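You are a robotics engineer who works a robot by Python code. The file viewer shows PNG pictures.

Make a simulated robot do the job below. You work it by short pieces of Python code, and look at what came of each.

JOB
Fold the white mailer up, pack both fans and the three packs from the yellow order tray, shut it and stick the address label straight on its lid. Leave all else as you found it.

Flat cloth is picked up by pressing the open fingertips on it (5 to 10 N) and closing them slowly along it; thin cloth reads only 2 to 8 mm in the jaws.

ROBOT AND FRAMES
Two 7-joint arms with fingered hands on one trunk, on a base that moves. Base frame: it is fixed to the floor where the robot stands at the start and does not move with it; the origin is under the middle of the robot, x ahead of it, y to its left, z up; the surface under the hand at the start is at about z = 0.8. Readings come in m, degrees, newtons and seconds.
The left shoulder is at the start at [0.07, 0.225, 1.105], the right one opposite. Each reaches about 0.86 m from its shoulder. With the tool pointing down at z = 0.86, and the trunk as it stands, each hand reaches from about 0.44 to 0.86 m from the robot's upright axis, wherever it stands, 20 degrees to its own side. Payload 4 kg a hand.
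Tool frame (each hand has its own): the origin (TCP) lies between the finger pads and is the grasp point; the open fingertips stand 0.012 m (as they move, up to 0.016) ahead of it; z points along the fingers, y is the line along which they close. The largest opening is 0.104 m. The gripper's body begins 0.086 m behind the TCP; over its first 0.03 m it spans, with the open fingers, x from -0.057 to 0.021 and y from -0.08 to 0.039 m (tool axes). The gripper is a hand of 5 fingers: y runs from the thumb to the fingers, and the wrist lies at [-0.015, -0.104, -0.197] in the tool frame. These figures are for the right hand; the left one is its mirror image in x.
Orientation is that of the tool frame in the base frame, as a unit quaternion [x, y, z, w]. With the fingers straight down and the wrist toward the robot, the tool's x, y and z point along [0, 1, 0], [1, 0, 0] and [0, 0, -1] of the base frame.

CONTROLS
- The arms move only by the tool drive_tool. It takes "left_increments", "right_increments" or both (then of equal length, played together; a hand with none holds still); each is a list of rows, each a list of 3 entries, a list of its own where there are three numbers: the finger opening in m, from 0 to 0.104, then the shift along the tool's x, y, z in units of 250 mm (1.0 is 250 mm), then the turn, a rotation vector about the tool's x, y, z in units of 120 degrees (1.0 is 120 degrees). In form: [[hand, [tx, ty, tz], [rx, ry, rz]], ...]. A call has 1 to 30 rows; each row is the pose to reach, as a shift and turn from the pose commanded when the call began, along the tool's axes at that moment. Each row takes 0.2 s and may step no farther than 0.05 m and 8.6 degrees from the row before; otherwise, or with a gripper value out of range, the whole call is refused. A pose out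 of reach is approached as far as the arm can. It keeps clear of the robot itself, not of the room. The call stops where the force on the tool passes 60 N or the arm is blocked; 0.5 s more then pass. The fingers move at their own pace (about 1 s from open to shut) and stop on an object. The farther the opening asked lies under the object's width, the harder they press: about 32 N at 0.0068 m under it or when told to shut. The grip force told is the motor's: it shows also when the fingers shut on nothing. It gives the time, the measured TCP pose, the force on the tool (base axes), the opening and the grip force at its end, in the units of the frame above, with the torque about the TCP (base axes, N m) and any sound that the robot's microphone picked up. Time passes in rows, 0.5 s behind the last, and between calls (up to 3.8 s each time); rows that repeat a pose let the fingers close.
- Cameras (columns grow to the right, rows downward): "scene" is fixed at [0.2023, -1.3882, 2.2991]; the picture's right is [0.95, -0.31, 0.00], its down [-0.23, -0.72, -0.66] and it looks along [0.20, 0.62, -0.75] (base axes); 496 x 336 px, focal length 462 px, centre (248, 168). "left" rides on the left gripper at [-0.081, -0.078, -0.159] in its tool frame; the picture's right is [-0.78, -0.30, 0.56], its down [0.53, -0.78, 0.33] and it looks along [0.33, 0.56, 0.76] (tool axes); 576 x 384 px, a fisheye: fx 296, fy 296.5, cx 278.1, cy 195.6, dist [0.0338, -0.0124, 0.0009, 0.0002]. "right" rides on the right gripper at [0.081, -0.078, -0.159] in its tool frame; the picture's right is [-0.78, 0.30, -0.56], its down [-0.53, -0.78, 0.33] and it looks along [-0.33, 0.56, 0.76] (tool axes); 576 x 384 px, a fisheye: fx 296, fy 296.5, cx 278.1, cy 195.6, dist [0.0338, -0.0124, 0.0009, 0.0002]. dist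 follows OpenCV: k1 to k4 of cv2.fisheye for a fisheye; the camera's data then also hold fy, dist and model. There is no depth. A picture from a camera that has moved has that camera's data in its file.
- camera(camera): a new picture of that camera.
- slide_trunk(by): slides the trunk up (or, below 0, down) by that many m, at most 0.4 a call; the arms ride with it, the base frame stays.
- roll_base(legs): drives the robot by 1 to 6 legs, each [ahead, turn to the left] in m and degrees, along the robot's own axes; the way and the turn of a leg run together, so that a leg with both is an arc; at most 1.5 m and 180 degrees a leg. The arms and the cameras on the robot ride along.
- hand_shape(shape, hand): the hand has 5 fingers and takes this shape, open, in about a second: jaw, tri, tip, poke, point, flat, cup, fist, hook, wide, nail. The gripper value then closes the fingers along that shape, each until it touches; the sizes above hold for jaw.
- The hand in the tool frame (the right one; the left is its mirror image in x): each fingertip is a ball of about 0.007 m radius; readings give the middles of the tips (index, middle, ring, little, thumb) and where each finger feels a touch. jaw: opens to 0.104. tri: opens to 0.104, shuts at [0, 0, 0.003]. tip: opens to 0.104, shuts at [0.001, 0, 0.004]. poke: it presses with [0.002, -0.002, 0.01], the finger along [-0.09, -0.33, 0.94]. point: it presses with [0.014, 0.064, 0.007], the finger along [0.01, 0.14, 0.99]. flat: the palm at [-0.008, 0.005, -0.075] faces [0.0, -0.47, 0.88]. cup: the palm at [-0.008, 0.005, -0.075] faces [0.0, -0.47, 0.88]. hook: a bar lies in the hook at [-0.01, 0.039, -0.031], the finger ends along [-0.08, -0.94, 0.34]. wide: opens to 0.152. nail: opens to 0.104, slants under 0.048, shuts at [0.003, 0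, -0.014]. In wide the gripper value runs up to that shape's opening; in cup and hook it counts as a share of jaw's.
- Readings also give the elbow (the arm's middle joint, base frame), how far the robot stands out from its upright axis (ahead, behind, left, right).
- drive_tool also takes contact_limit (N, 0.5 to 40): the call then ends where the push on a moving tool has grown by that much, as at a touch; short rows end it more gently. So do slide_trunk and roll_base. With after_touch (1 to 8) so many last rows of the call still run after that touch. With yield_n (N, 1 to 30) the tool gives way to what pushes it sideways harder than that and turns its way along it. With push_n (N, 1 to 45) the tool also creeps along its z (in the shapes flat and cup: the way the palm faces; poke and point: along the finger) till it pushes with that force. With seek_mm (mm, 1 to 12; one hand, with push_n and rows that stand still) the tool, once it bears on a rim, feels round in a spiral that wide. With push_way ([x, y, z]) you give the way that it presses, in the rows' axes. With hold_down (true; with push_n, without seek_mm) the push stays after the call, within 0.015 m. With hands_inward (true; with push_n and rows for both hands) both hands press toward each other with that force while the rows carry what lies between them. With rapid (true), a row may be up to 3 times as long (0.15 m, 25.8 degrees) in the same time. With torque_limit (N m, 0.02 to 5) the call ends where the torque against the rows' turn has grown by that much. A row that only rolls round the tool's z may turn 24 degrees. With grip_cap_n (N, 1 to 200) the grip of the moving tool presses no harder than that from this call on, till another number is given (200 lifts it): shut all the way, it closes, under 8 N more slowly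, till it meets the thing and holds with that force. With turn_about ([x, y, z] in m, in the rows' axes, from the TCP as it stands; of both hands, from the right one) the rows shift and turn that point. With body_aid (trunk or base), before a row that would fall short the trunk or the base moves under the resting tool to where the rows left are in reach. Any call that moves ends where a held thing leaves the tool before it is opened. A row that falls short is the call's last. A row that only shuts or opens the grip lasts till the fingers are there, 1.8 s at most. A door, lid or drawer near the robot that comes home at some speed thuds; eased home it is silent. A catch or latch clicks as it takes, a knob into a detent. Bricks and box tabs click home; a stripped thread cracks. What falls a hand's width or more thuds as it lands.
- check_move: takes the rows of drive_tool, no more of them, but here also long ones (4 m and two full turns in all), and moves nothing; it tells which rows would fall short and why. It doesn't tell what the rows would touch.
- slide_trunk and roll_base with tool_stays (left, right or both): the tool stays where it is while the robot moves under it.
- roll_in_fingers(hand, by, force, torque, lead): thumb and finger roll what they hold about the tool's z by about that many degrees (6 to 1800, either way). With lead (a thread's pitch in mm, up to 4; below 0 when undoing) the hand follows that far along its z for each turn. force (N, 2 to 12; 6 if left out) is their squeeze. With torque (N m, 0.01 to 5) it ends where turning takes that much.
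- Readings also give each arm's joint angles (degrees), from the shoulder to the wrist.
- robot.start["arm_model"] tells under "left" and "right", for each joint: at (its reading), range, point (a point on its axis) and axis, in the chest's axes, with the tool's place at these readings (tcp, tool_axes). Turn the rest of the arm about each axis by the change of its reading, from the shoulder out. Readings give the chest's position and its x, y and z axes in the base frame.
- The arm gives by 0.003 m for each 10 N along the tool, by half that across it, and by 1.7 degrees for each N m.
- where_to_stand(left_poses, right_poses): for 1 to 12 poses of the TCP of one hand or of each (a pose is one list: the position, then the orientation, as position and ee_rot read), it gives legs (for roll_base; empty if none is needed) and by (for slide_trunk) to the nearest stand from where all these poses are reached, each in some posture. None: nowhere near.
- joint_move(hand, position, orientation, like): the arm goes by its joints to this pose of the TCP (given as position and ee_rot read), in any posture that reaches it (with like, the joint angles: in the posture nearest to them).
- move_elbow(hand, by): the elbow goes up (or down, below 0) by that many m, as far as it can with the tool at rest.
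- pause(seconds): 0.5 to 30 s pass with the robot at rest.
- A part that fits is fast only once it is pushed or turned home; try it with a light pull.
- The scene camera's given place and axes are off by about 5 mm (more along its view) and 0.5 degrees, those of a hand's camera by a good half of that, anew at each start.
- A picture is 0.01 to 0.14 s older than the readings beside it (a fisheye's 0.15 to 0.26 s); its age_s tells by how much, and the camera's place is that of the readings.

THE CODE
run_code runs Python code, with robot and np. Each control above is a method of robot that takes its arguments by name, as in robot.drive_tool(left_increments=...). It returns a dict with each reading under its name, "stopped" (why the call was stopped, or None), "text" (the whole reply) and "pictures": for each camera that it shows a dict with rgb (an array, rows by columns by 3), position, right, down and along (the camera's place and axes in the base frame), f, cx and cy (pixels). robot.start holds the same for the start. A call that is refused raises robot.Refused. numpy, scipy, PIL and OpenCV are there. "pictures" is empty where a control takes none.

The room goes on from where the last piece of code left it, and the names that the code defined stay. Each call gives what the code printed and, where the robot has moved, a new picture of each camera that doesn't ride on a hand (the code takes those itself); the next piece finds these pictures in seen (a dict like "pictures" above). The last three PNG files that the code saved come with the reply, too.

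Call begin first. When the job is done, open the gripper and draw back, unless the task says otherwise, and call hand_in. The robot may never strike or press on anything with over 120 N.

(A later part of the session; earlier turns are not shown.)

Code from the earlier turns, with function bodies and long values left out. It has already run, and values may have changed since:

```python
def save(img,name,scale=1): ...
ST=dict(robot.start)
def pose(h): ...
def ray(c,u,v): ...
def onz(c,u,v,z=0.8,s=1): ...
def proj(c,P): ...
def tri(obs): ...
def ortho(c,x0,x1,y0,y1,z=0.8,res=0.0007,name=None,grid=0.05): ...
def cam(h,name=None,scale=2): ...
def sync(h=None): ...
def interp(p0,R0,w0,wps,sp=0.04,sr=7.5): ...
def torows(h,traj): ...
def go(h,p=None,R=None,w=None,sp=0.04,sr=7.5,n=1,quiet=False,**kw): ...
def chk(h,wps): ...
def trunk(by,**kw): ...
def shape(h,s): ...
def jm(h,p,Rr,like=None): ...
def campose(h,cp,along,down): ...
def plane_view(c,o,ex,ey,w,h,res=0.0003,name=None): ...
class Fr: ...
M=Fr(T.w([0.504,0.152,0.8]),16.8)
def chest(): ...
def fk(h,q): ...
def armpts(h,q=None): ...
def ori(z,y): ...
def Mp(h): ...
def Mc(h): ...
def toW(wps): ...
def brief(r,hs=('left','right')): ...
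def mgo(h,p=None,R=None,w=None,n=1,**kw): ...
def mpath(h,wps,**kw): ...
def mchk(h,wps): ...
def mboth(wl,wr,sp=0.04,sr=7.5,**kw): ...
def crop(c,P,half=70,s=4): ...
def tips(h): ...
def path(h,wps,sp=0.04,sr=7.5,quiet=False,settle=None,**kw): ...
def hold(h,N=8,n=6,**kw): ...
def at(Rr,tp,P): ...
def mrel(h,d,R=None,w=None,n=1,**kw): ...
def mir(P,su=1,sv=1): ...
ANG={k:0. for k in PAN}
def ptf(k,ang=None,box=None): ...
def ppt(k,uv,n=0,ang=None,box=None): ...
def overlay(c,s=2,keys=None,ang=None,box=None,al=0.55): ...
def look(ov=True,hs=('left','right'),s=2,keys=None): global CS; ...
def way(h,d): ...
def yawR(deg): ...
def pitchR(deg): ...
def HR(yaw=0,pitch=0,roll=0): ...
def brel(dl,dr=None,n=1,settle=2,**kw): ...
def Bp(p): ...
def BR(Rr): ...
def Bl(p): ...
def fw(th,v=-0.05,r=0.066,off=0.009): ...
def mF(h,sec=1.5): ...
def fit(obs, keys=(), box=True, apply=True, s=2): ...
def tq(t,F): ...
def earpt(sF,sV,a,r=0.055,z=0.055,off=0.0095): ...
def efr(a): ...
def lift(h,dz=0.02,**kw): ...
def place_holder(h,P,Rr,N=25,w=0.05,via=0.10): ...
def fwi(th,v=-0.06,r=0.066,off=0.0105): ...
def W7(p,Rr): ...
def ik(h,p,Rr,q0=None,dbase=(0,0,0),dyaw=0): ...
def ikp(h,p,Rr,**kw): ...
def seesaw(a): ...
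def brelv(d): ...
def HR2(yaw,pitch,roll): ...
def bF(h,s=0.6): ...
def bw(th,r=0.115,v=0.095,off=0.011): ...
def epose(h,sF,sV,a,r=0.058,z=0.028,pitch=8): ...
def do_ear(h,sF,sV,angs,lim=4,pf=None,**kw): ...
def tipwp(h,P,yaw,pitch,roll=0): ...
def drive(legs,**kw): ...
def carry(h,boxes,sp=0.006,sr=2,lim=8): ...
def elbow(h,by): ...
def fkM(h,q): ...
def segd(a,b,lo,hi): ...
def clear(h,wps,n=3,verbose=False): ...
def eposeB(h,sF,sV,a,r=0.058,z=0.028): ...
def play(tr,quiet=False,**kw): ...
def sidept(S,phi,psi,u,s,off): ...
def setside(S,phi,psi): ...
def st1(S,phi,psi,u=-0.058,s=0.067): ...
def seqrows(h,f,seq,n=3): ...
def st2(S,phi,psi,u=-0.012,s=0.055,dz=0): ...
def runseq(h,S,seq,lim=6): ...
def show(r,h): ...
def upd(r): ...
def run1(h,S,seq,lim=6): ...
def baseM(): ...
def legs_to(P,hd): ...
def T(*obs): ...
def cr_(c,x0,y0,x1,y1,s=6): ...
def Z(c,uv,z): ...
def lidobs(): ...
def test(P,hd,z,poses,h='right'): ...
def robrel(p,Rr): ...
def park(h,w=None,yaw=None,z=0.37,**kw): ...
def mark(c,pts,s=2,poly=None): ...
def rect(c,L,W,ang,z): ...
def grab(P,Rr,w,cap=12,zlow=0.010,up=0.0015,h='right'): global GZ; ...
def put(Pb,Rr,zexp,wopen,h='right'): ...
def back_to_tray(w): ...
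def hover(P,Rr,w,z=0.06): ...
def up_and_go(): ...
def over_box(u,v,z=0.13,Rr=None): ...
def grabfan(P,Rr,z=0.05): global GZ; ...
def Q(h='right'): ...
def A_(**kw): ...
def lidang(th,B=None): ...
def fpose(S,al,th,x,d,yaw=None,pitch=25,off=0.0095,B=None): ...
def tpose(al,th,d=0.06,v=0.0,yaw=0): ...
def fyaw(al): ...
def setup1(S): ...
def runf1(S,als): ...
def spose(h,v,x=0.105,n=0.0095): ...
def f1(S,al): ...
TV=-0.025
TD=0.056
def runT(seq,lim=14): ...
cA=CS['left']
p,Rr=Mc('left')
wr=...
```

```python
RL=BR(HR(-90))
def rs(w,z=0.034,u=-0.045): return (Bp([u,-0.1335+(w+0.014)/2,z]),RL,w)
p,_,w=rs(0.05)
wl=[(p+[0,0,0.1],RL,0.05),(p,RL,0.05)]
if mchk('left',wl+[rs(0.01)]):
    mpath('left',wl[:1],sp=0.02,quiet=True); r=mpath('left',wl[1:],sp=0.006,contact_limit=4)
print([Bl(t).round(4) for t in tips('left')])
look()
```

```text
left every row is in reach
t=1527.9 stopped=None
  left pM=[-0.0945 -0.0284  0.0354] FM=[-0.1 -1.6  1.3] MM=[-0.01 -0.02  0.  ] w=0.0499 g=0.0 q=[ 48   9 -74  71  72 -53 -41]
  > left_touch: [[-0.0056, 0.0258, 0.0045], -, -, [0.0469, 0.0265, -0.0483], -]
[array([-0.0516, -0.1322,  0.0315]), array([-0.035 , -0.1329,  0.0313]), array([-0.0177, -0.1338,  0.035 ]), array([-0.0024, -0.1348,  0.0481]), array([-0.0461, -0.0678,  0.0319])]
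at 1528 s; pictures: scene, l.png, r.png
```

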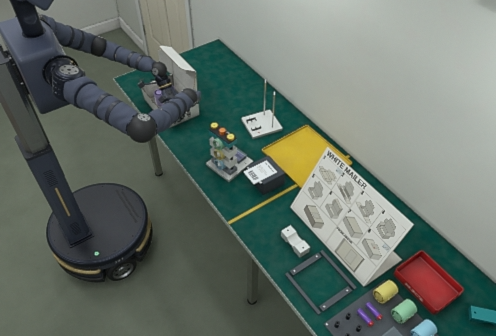

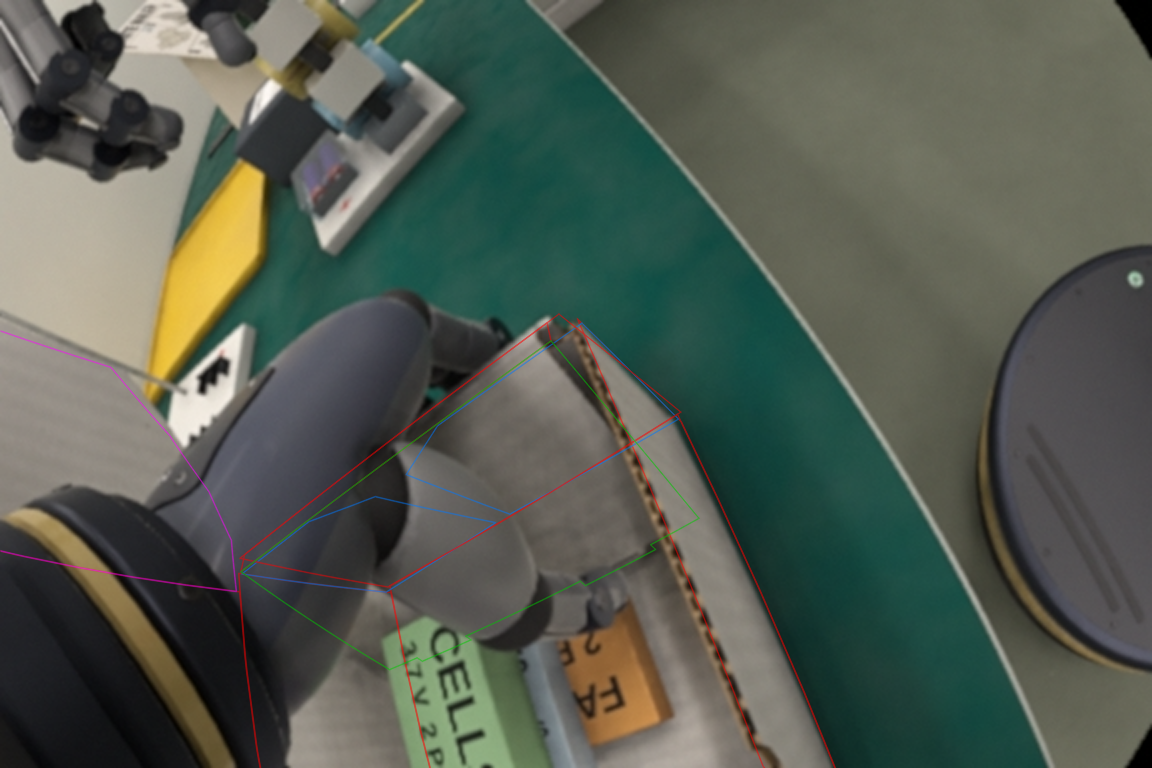

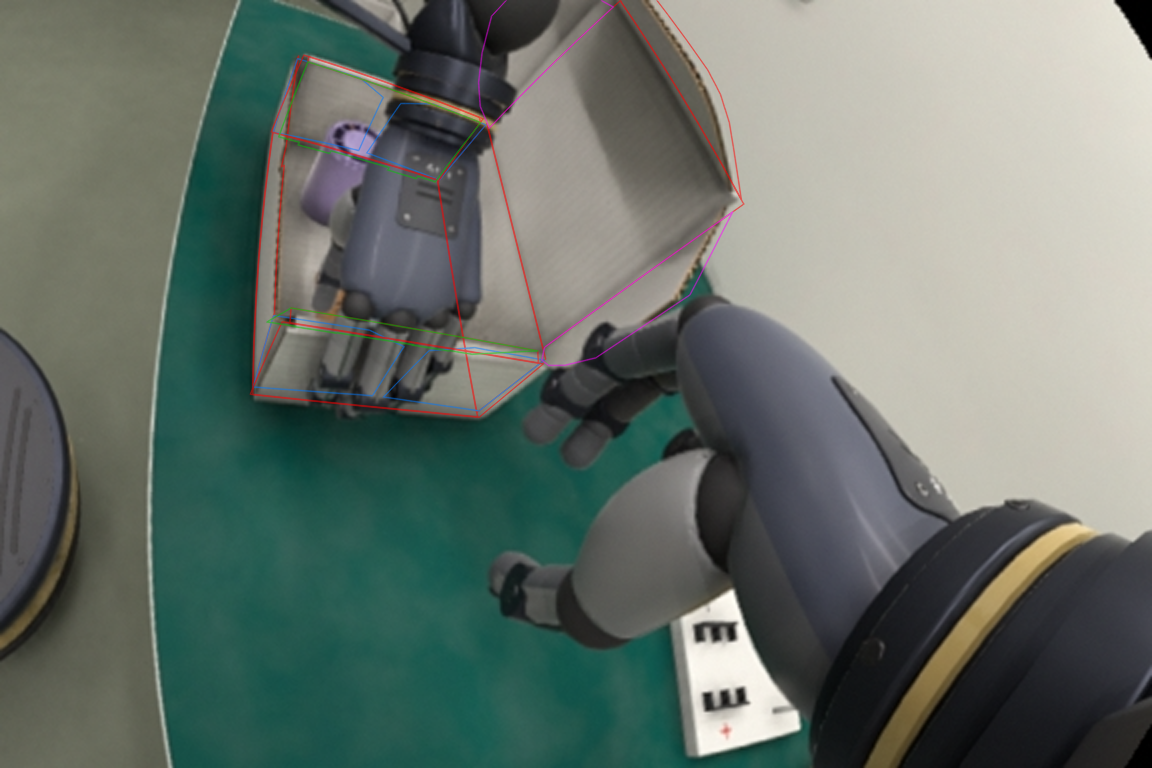

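```python
def rs(w,z=0.034,u=-0.045): return (Bp([u,-0.1348+(w+0.014)/2,z]),RL,w)
for w in (0.043,0.036,0.030,0.024):
    r=mpath('left',[(*rs(w),3)],quiet=True,grip_cap_n=12)
    print(w,ST['left_width'],ST['left_finger_force'],bF('left',0.5),Bl(tips('left')[0])[1].round(4),Bl(tips('left')[4])[1].round(4))
for capn in (15,20,26,32):
    wm=ST['left_width']; p,_,_=rs(max(wm-0.006,0.006))
    r=mpath('left',[(p,RL,0.0,5)],quiet=True,grip_cap_n=capn)
    print(capn,ST['left_width'],ST['left_finger_force'],bF('left',0.5),Bl(tips('left')[0])[1].round(4),Bl(tips('left')[4])[1].round(4))
    if ST['left_width']<0.007: break
look()
```

```text
0.043 0.0427 0.0 [0.3 0.2 0.4] -0.1345 -0.0755
0.036 0.0293 1.3 [-0.3 -1.6  0.1] -0.1319 -0.0917
0.03 0.0281 0.1 [-0.5  0.8  0.1] -0.1339 -0.0876
0.024 0.0162 1.4 [-1.  -1.   0.4] -0.1306 -0.1006
15 0.0105 14.6 [0.8 2.4 0.8] -0.1328 -0.1145
20 0.0094 20.1 [0.4 2.5 0.6] -0.1348 -0.1165
26 0.0074 25.6 [-1.2  1.2  1. ] -0.1358 -0.1169
32 0.0059 32.0 [1.3 0.7 1.4] -0.1354 -0.1183
at 1543 s; pictures: scene, l.png, r.png
```

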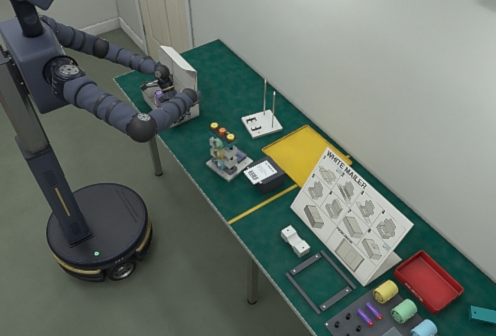

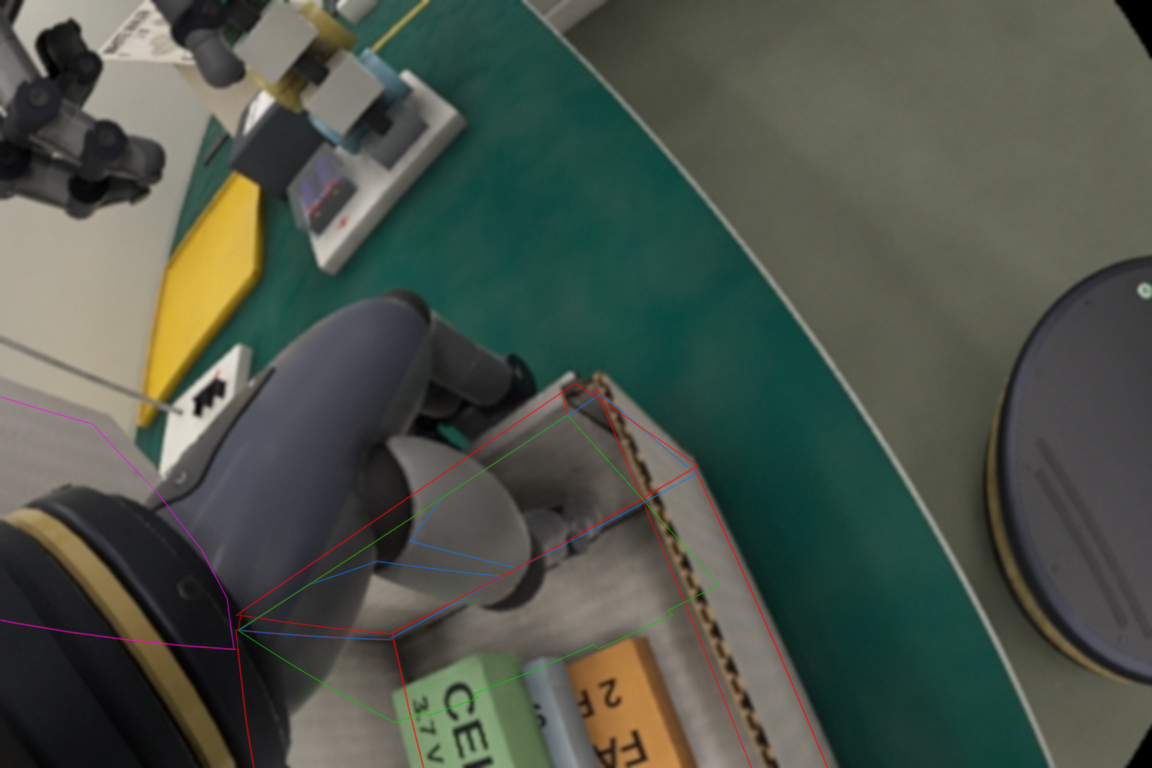

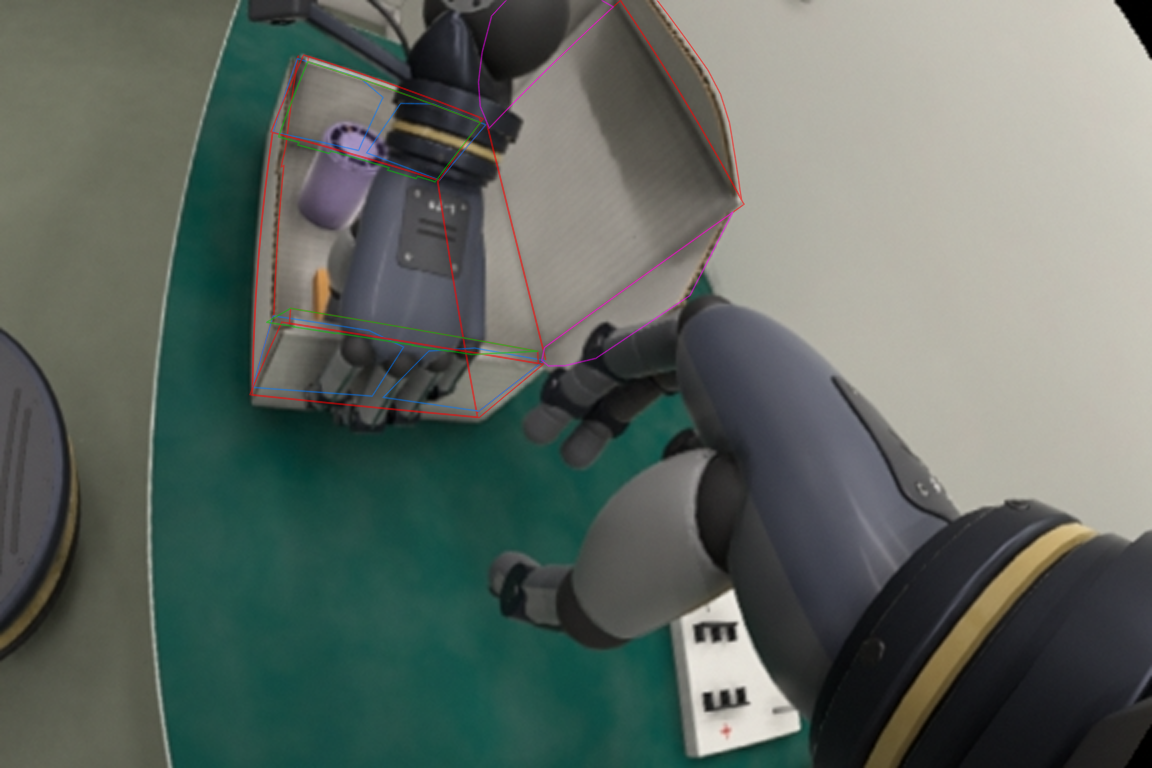

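```python
z0=Mp('left')[0][2]
r=upd(robot.drive_tool(left_increments=[[0.0,[0,0,0],[0,0,0]]]*10,push_n=16)); sync('left'); brief(r,('left',)); print(Mp('left')[0][2]-z0)
look(False)
```

```text
t=1545.8 stopped=None
  left pM=[-0.092  -0.0542  0.033 ] FM=[ 0.9  4.5 16.5] MM=[ 0.06 -0.05 -0.07] w=0.0053 g=32.1 q=[ 48   5 -74  67  71 -53 -41]
  > left_mean force: [-0.1, 3.3, 14.41]
  > left_touch: [[-0.0081, 0.0053, 0.0032], [0.0103, 0.0043, 0.0028], [0.0263, 0.0036, 0.0], [0.042, 0.0038, -0.0118], [-0.0005, -0.0047, 0.0016]]
  > right_mean force: [-0.13, 0.03, 0.08]
-0.0008000000000000229
at 1546 s; pictures: scene, l.png, r.png
```

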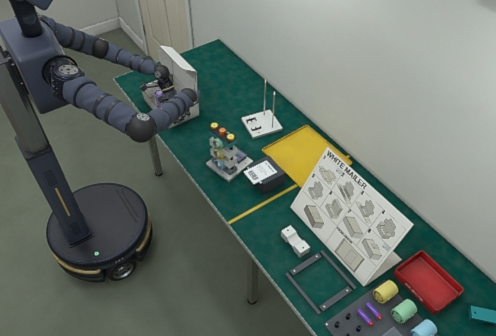

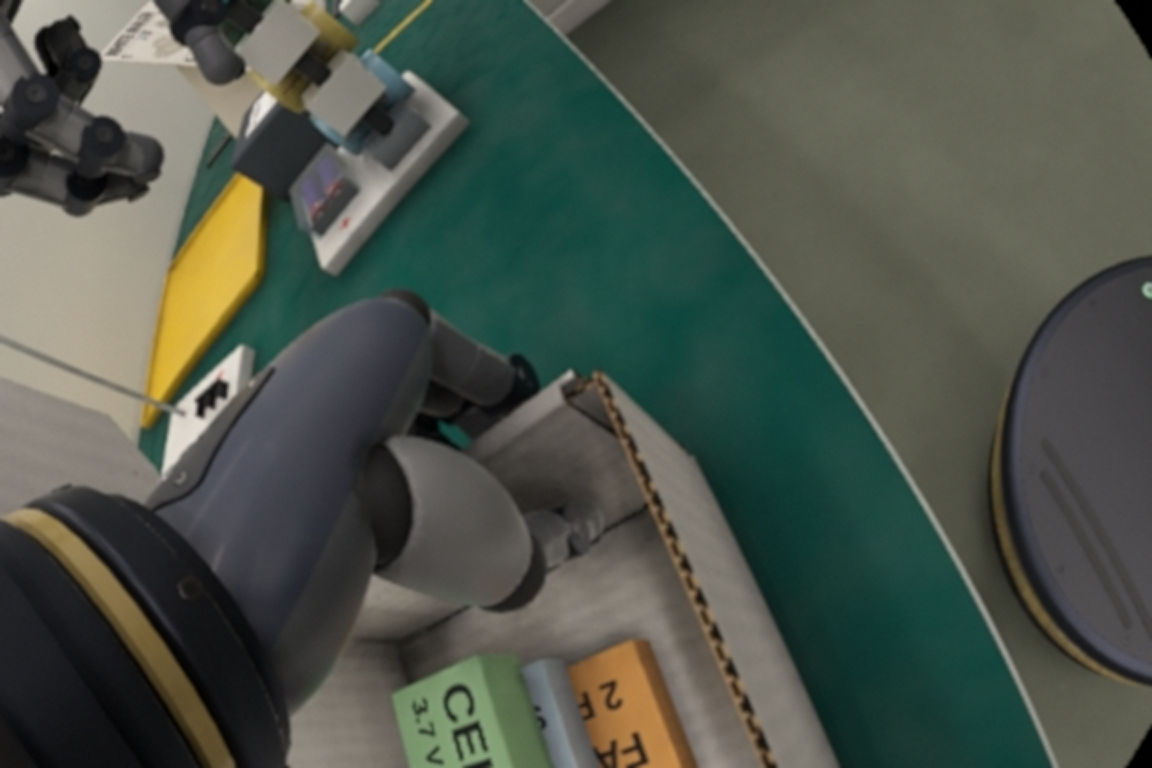

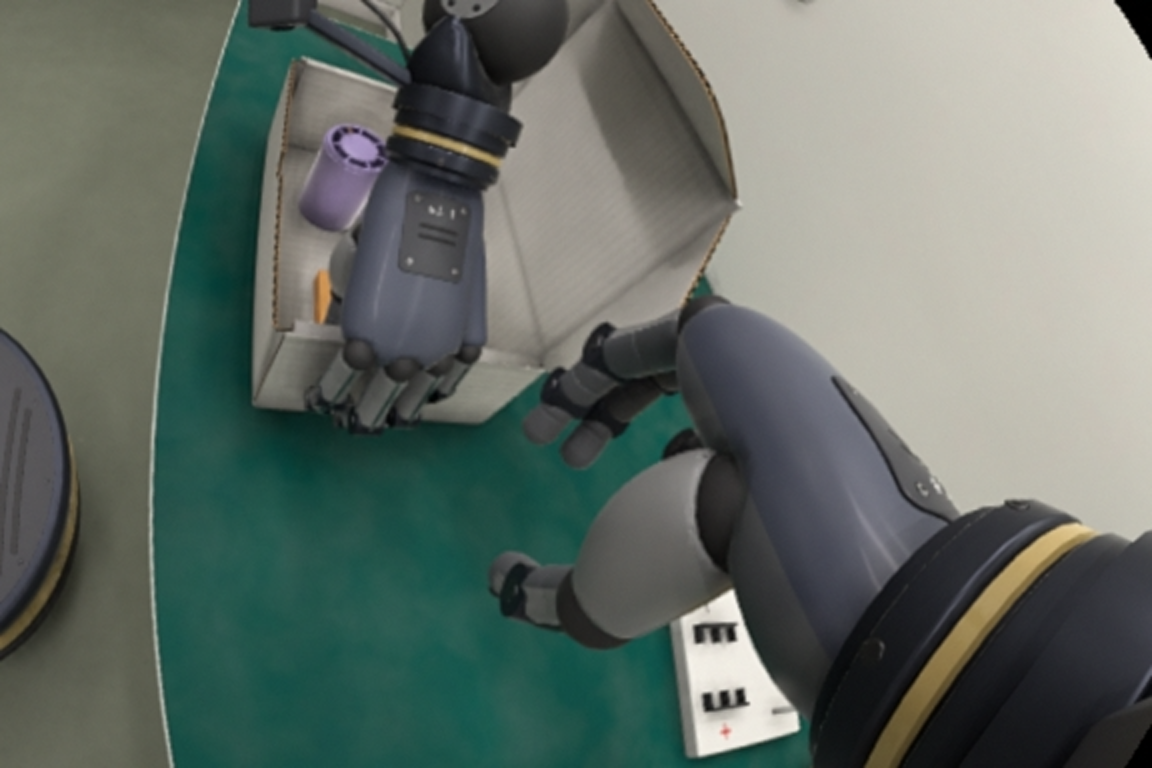

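```python
cA=CS['left']
mrel('left',[0,0.001,0.003],n=2,quiet=True)
for w in (0.012,0.02,0.03): mgo('left',None,None,w,n=3,quiet=True); print(ST['left_width'],ST['left_finger_force'],ST['left_touch'])
sync('left'); p,Rr=Mc('left')
mpath('left',[(p+[0,0,0.07],Rr,0.03),(Bp([-0.055,-0.09,0.11]),BR(HR(-65,15)),0.03)],sp=0.012,quiet=True,contact_limit=5)
setside('R',89,180)
look(False)
save(np.hstack([cr_(cA,360,340,720,700,4),crop(CS['left'],M.w(Bp([0,-0.115,0.02])),90,4)]),'a.png')
```

```text
0.0122 6.5 [[-0.0054, 0.0053, 0.0034], [0.0116, 0.0046, 0.0033], [0.0265, 0.0049, 0.0013], [0.0421, 0.0036, -0.0122], [-0.0014, -0.004, 0.0011]]
0.0218 0.1 None
0.0319 0.2 None
  dev left [-0.0013  0.0011 -0.0051] 0.2 deg
at 1557 s; pictures: scene, l.png, r.png, a.png
```

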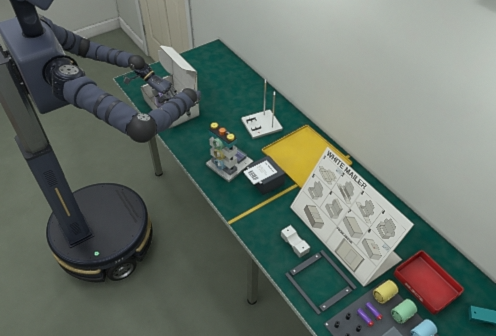

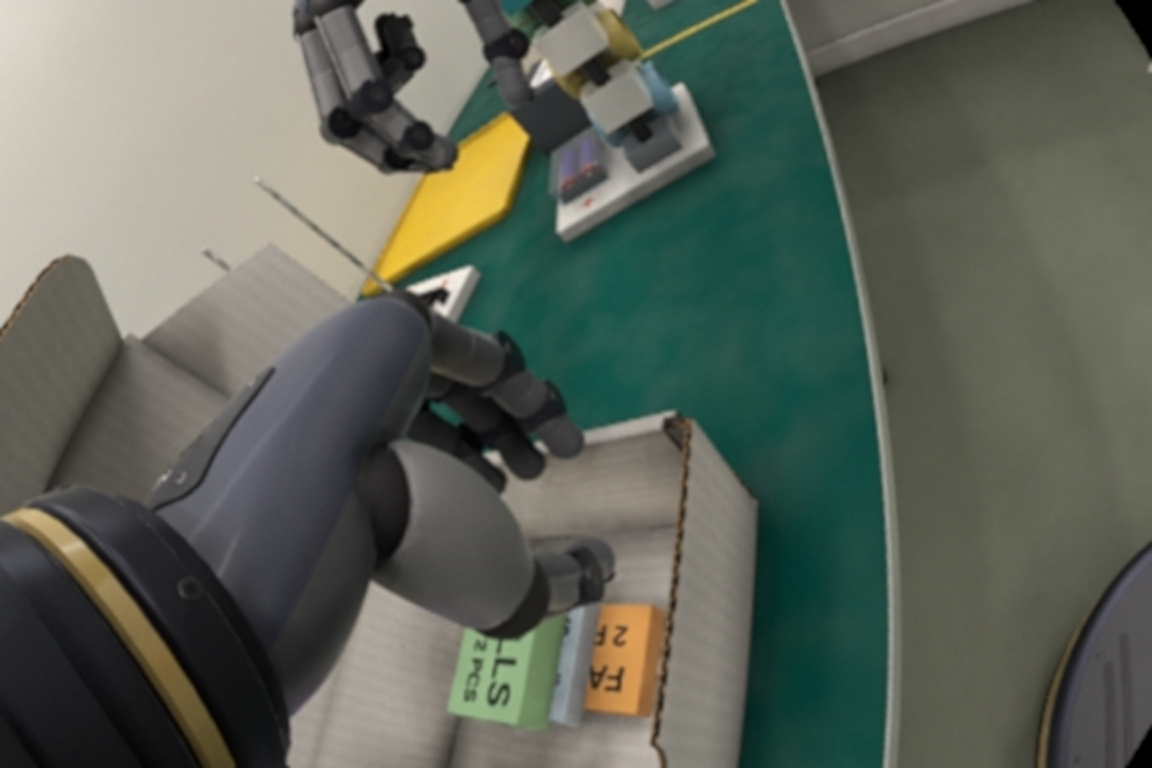

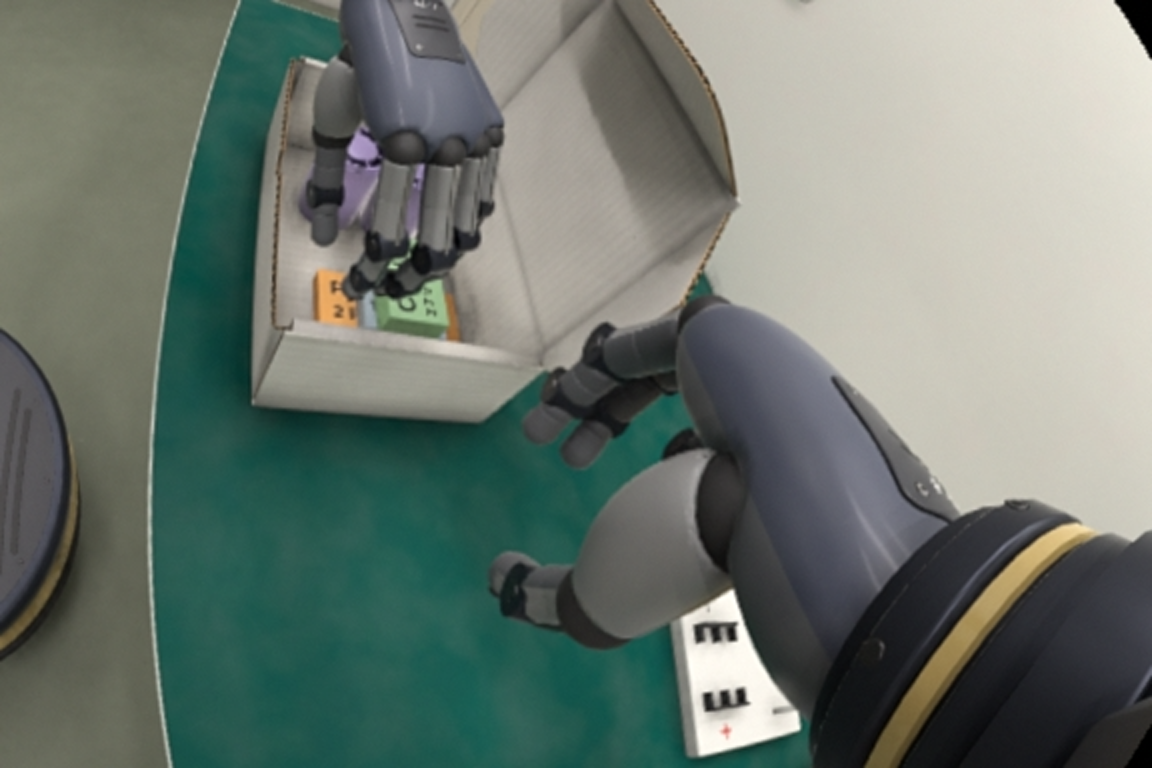

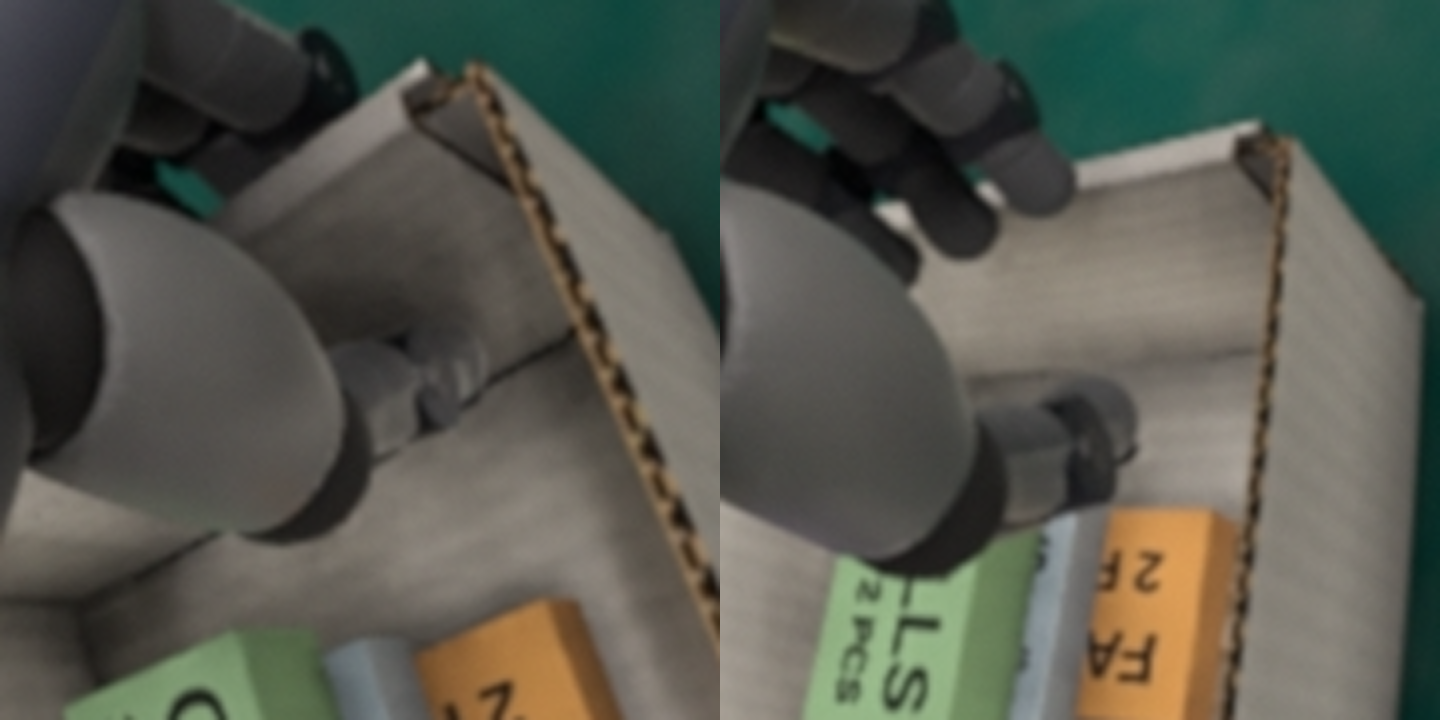

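```python
cl,cr=CS['left'],CS['right']
fit([(cr,'base',(-0.0805,-0.124),(253,406)),(cr,'base',(0.0805,-0.124),(482,422)),(cr,'F',(-0.1605,0.1205),(292,59)),(cr,'F',(-0.1605,-0.1205),(274,328)),(cl,'F',(-0.1605,-0.1205),(690,420)),(cl,'base',(-0.0805,-0.124),(758,500))],keys=('F',))
def rim_press(h,sg,u,N=20,vv=0.119):
    Rr=BR(HR(-90 if h=='left' else 90)); w=0.03
    ft=np.array(ST[h+'_fingertips'])[:2].mean(0)
    P=Bp([u,sg*vv,0.081+0.007]); p=at(Rr,ft,P)
    wps=[(p+[0,0,0.025],Rr,w,3),(p+[0,0,-0.006],Rr,w)]
    if not mchk(h,wps): return
    mpath(h,wps[:1],sp=0.015,quiet=True); ft=np.array(ST[h+'_fingertips'])[:2].mean(0); p=at(Rr,ft,P)
    mpath(h,[(p+[0,0,0.012],Rr,w,2),(p+[0,0,-0.006],Rr,w)],sp=0.002,quiet=True,contact_limit=3)
    t0=[Bl(t).round(4) for t in tips(h)[:2]]; print('touch',t0)
    r=upd(robot.drive_tool(**{h+'_increments':[[w,[0,0,0],[0,0,0]]]*10},push_n=N)); sync(h); brief(r,(h,)); print([Bl(t).round(4) for t in tips(h)[:2]])
rim_press('left',-1,-0.02,18)
look()
```

```text
box [-0.049   0.0666  0.2311] {'F': np.float64(85.3)} res [-0. -1. -2.  1.  0. -1. -1. -4. -2. -3. -2. -1.]
left every row is in reach
  dev left [-0.0035  0.0002 -0.0064] 0.7 deg
  dev left [-0.0019 -0.0008  0.0129] 0.4 deg
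t=1561.3 stopped=stopped in row 9 (left hand): the force on the tool changed by as much as was asked; the commanded pose now lies on the row's line, as far along as the tool got
  left pM=[-0.0732 -0.0308  0.0979] FM=[0.7 0.8 0.5] MM=[-0.02  0.02  0.04] w=0.0299 g=0.1 q=[ 54  10 -72  75  74 -59 -36]
  > left_touch: [[-0.0096, 0.0239, 0.013], [0.0071, 0.0213, 0.0123], -, -, -]
  > stopped in row 9 (left hand): the force on the tool changed by as much as was asked; the commanded pose now lies on the row's line, as far along as the tool got
touch [array([-0.0308, -0.12  ,  0.0931]), array([-0.0135, -0.1188,  0.094 ])]
   !! heard: click, click, click, click
t=1563.8 stopped=None
  left pM=[-0.0724 -0.0324  0.0969] FM=[ 0.3  2.2 19. ] MM=[-0.43  0.14  0.02] w=0.0306 g=0.2 q=[ 54   9 -72  74  75 -58 -37]
  > left_mean force: [0.31, 0.37, 15.59]
  > left_touch: [[-0.0103, 0.0218, 0.0121], [0.009, 0.0216, 0.0116], -, -, -]
  > right_mean force: [-0.01, -0.2, 0.0]
  > heard: click, click, click, click
[array([-0.0304, -0.1198,  0.093 ]), array([-0.0131, -0.1235,  0.0934])]
at 1564 s; pictures: scene, l.png, r.png
```

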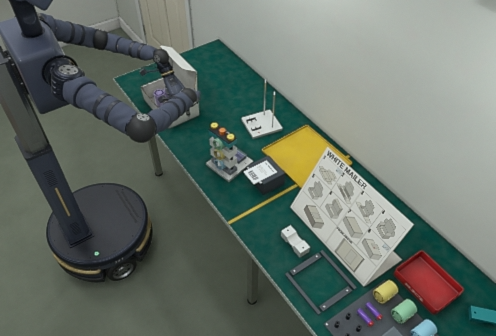

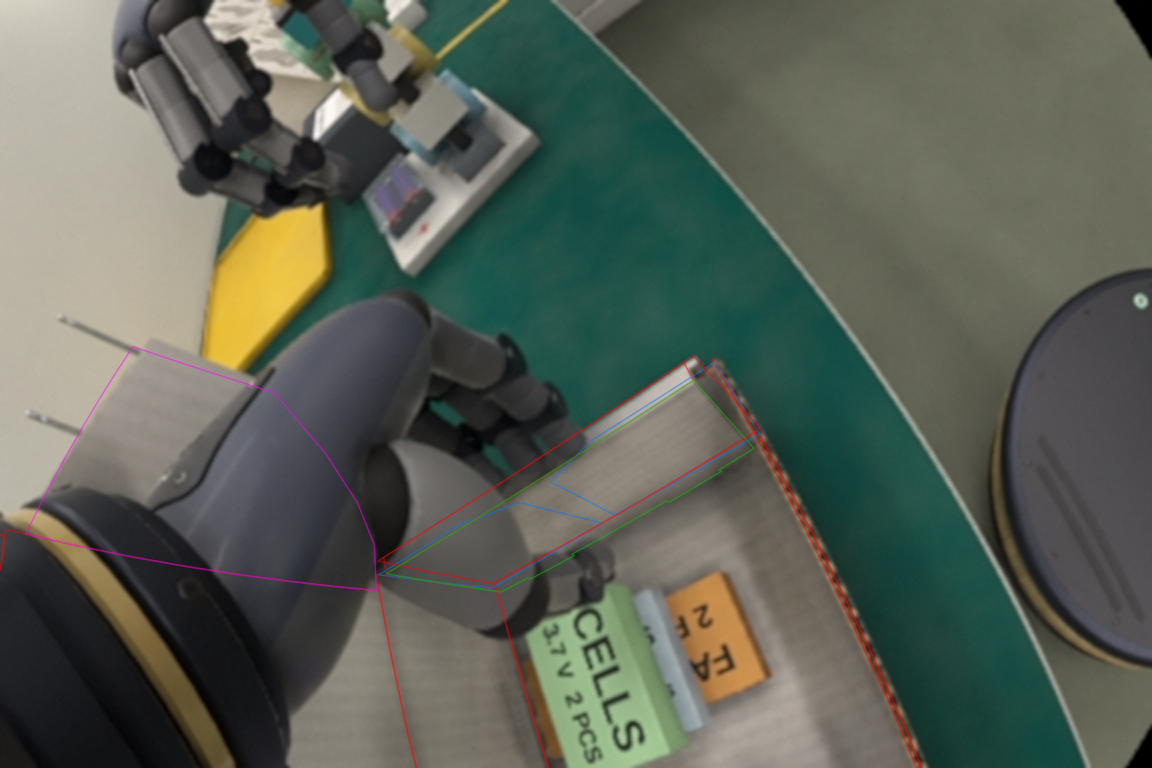

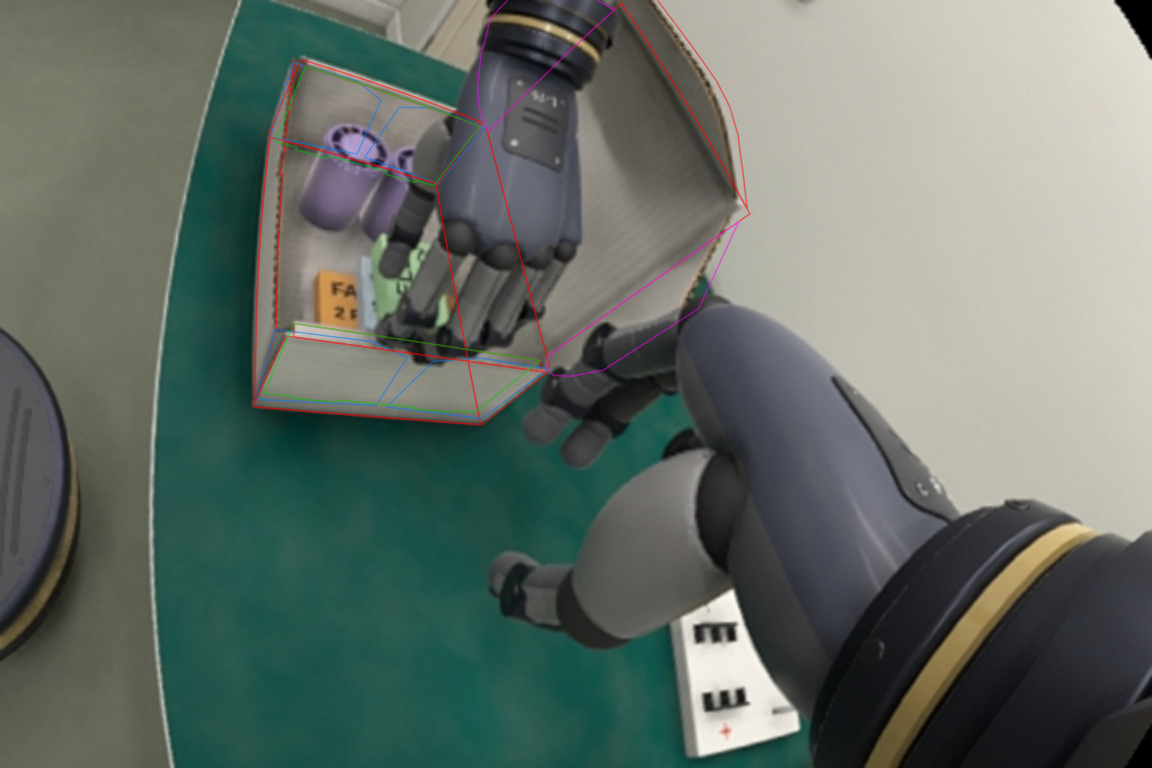

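```python
lift('left',0.012)
robot.pause(seconds=1.5)
def rim_ramp(h,sg,u,Ns=(5,10,16,24),vv=0.1175):
    Rr=BR(HR(-90 if h=='left' else 90)); w=0.03
    ft=np.array(ST[h+'_fingertips'])[:2].mean(0)
    P=Bp([u,sg*vv,0.093]); p=at(Rr,ft,P)
    wps=[(p+[0,0,0.012],Rr,w,3),(p+[0,0,-0.006],Rr,w)]
    if not mchk(h,wps): return
    mpath(h,wps[:1],sp=0.015,quiet=True); ft=np.array(ST[h+'_fingertips'])[:2].mean(0); p=at(Rr,ft,P)
    mpath(h,[(p+[0,0,0.008],Rr,w,2),(p+[0,0,-0.006],Rr,w)],sp=0.002,quiet=True,contact_limit=3)
    print('touch',[Bl(t).round(4) for t in tips(h)[:2]])
    for N in Ns:
        r=upd(robot.drive_tool(**{h+'_increments':[[w,[0,0,0],[0,0,0]]]*6},push_n=N)); sync(h); print(N,r[h+'_force'],[Bl(t).round(4) for t in tips(h)[:2]])
    lift(h,0.012)
rim_ramp('left',-1,-0.01)
look()
```

```text
dev left [-0.0022  0.0013 -0.0123] 1.3 deg
left every row is in reach
  dev left [0.0018 0.001  0.0052] 0.3 deg
t=1569.9 stopped=stopped in row 9 (left hand): the force on the tool changed by as much as was asked; the commanded pose now lies on the row's line, as far along as the tool got
  left pM=[-0.0593 -0.0282  0.0963] FM=[ 0.4 -0.4  0.2] MM=[-0.05 -0.    0.01] w=0.0314 g=0.0 q=[ 54   9 -71  72  75 -59 -39]
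  > left_touch: [[-0.0093, 0.0237, 0.0117], -, -, -, -]
  > stopped in row 9 (left hand): the force on the tool changed by as much as was asked; the commanded pose now lies on the row's line, as far along as the tool got
touch [array([-0.0162, -0.1167,  0.0921]), array([ 0.0004, -0.1175,  0.0924])]
5 [-0.4, 0.0, 4.4] [array([-0.0168, -0.1154,  0.0927]), array([ 0.0004, -0.1174,  0.0926])]
10 [0.3, 0.0, 11.4] [array([-0.0166, -0.1158,  0.0928]), array([ 0.0006, -0.1178,  0.0927])]
16 [-1.4, 1.7, 18.5] [array([-0.0178, -0.1177,  0.093 ]), array([-0.0009, -0.12  ,  0.0916])]
24 [-2.3, 2.6, 23.9] [array([-0.0173, -0.1156,  0.0914]), array([-0.0008, -0.1182,  0.0916])]
  dev left [-0.0005  0.001  -0.0128] 1.4 deg
at 1577 s; pictures: scene, l.png, r.png
```

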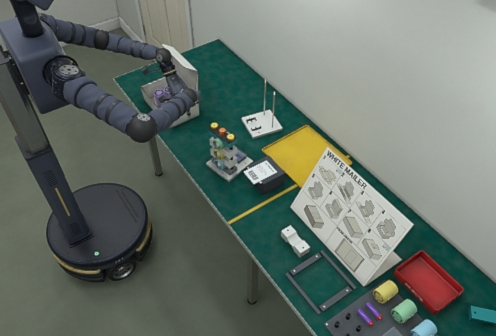

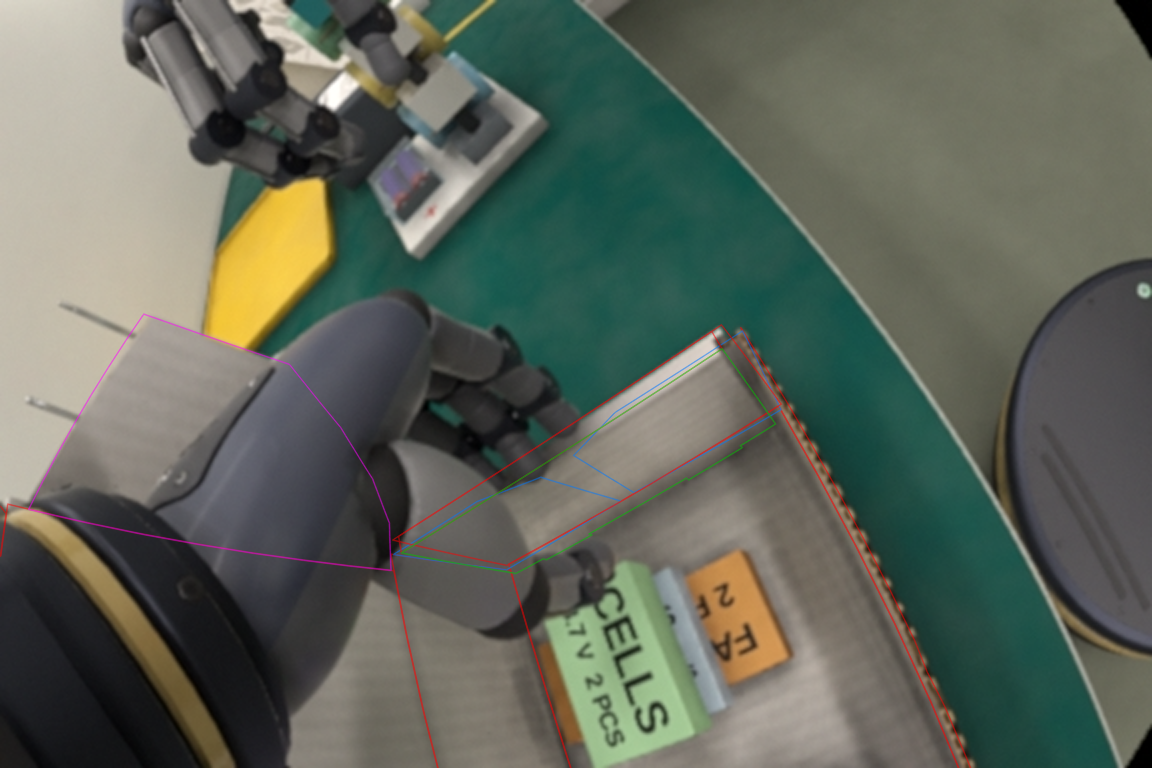

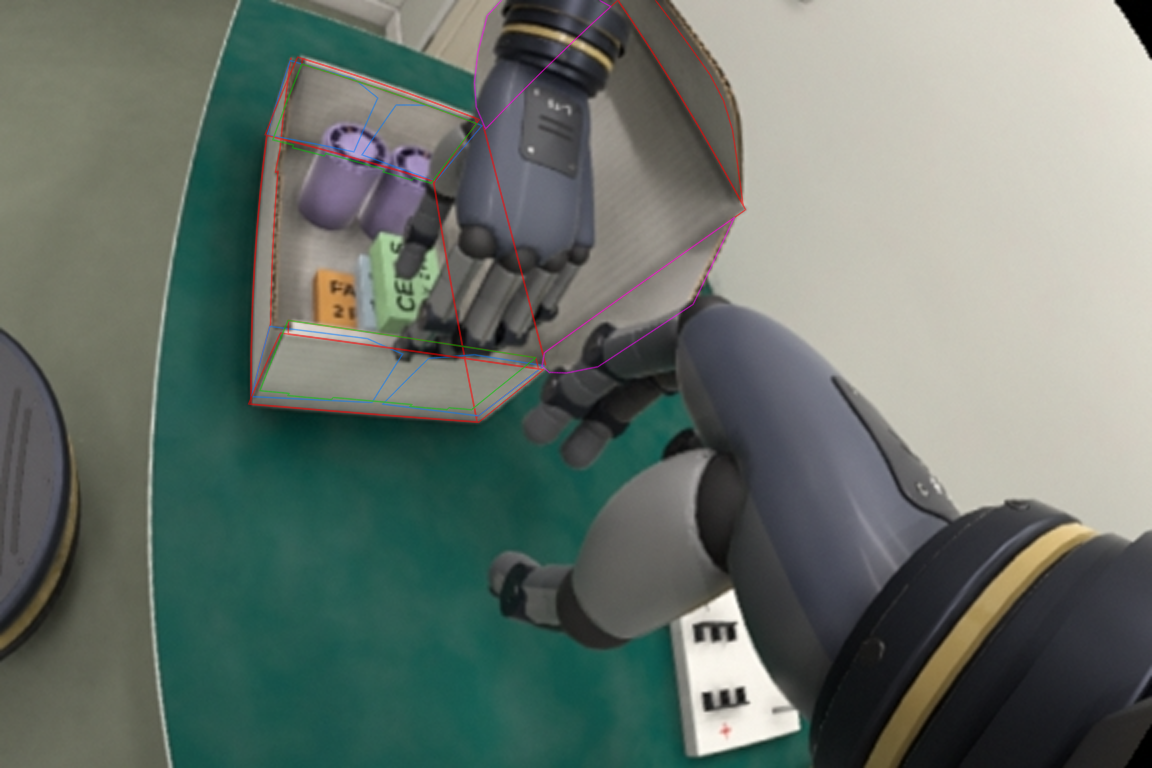

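```python
p,Rr=Mc('left'); mpath('left',[(p+[-0.025,0,0.015],Rr,0.03),(Bp([-0.035,0.14,0.125]),Rr,0.03)],sp=0.02,quiet=True)
rim_ramp('left',1,-0.022,vv=0.1185)
look()
```

```text
left every row is in reach
t=1584.1 stopped=stopped in row 9 (left hand): the force on the tool changed by as much as was asked; the commanded pose now lies on the row's line, as far along as the tool got
  left pM=[-0.0734  0.2075  0.093 ] FM=[-0.2 -0.2  0.6] MM=[0.01 0.02 0.03] w=0.0316 g=0.0 q=[ 47  41 -62  89  89 -63 -57]
  > left_touch: [[-0.0059, 0.0181, 0.0078], -, -, -, -]
  > stopped in row 9 (left hand): the force on the tool changed by as much as was asked; the commanded pose now lies on the row's line, as far along as the tool got
touch [array([-0.0294,  0.1186,  0.0889]), array([-0.0124,  0.1182,  0.0879])]
5 [1.3, -1.0, 3.9] [array([-0.0288,  0.1168,  0.0866]), array([-0.0118,  0.1164,  0.0855])]
10 [2.1, -4.0, 2.5] [array([-0.0292,  0.1167,  0.077 ]), array([-0.0129,  0.1172,  0.0768])]
16 [0.9, -2.9, 2.0] [array([-0.0304,  0.1184,  0.0544]), array([-0.013,  0.118,  0.055])]
24 [-0.1, -2.7, 2.4] [array([-0.0311,  0.119 ,  0.0239]), array([-0.0138,  0.1189,  0.0244])]
at 1591 s; pictures: scene, l.png, r.png
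```

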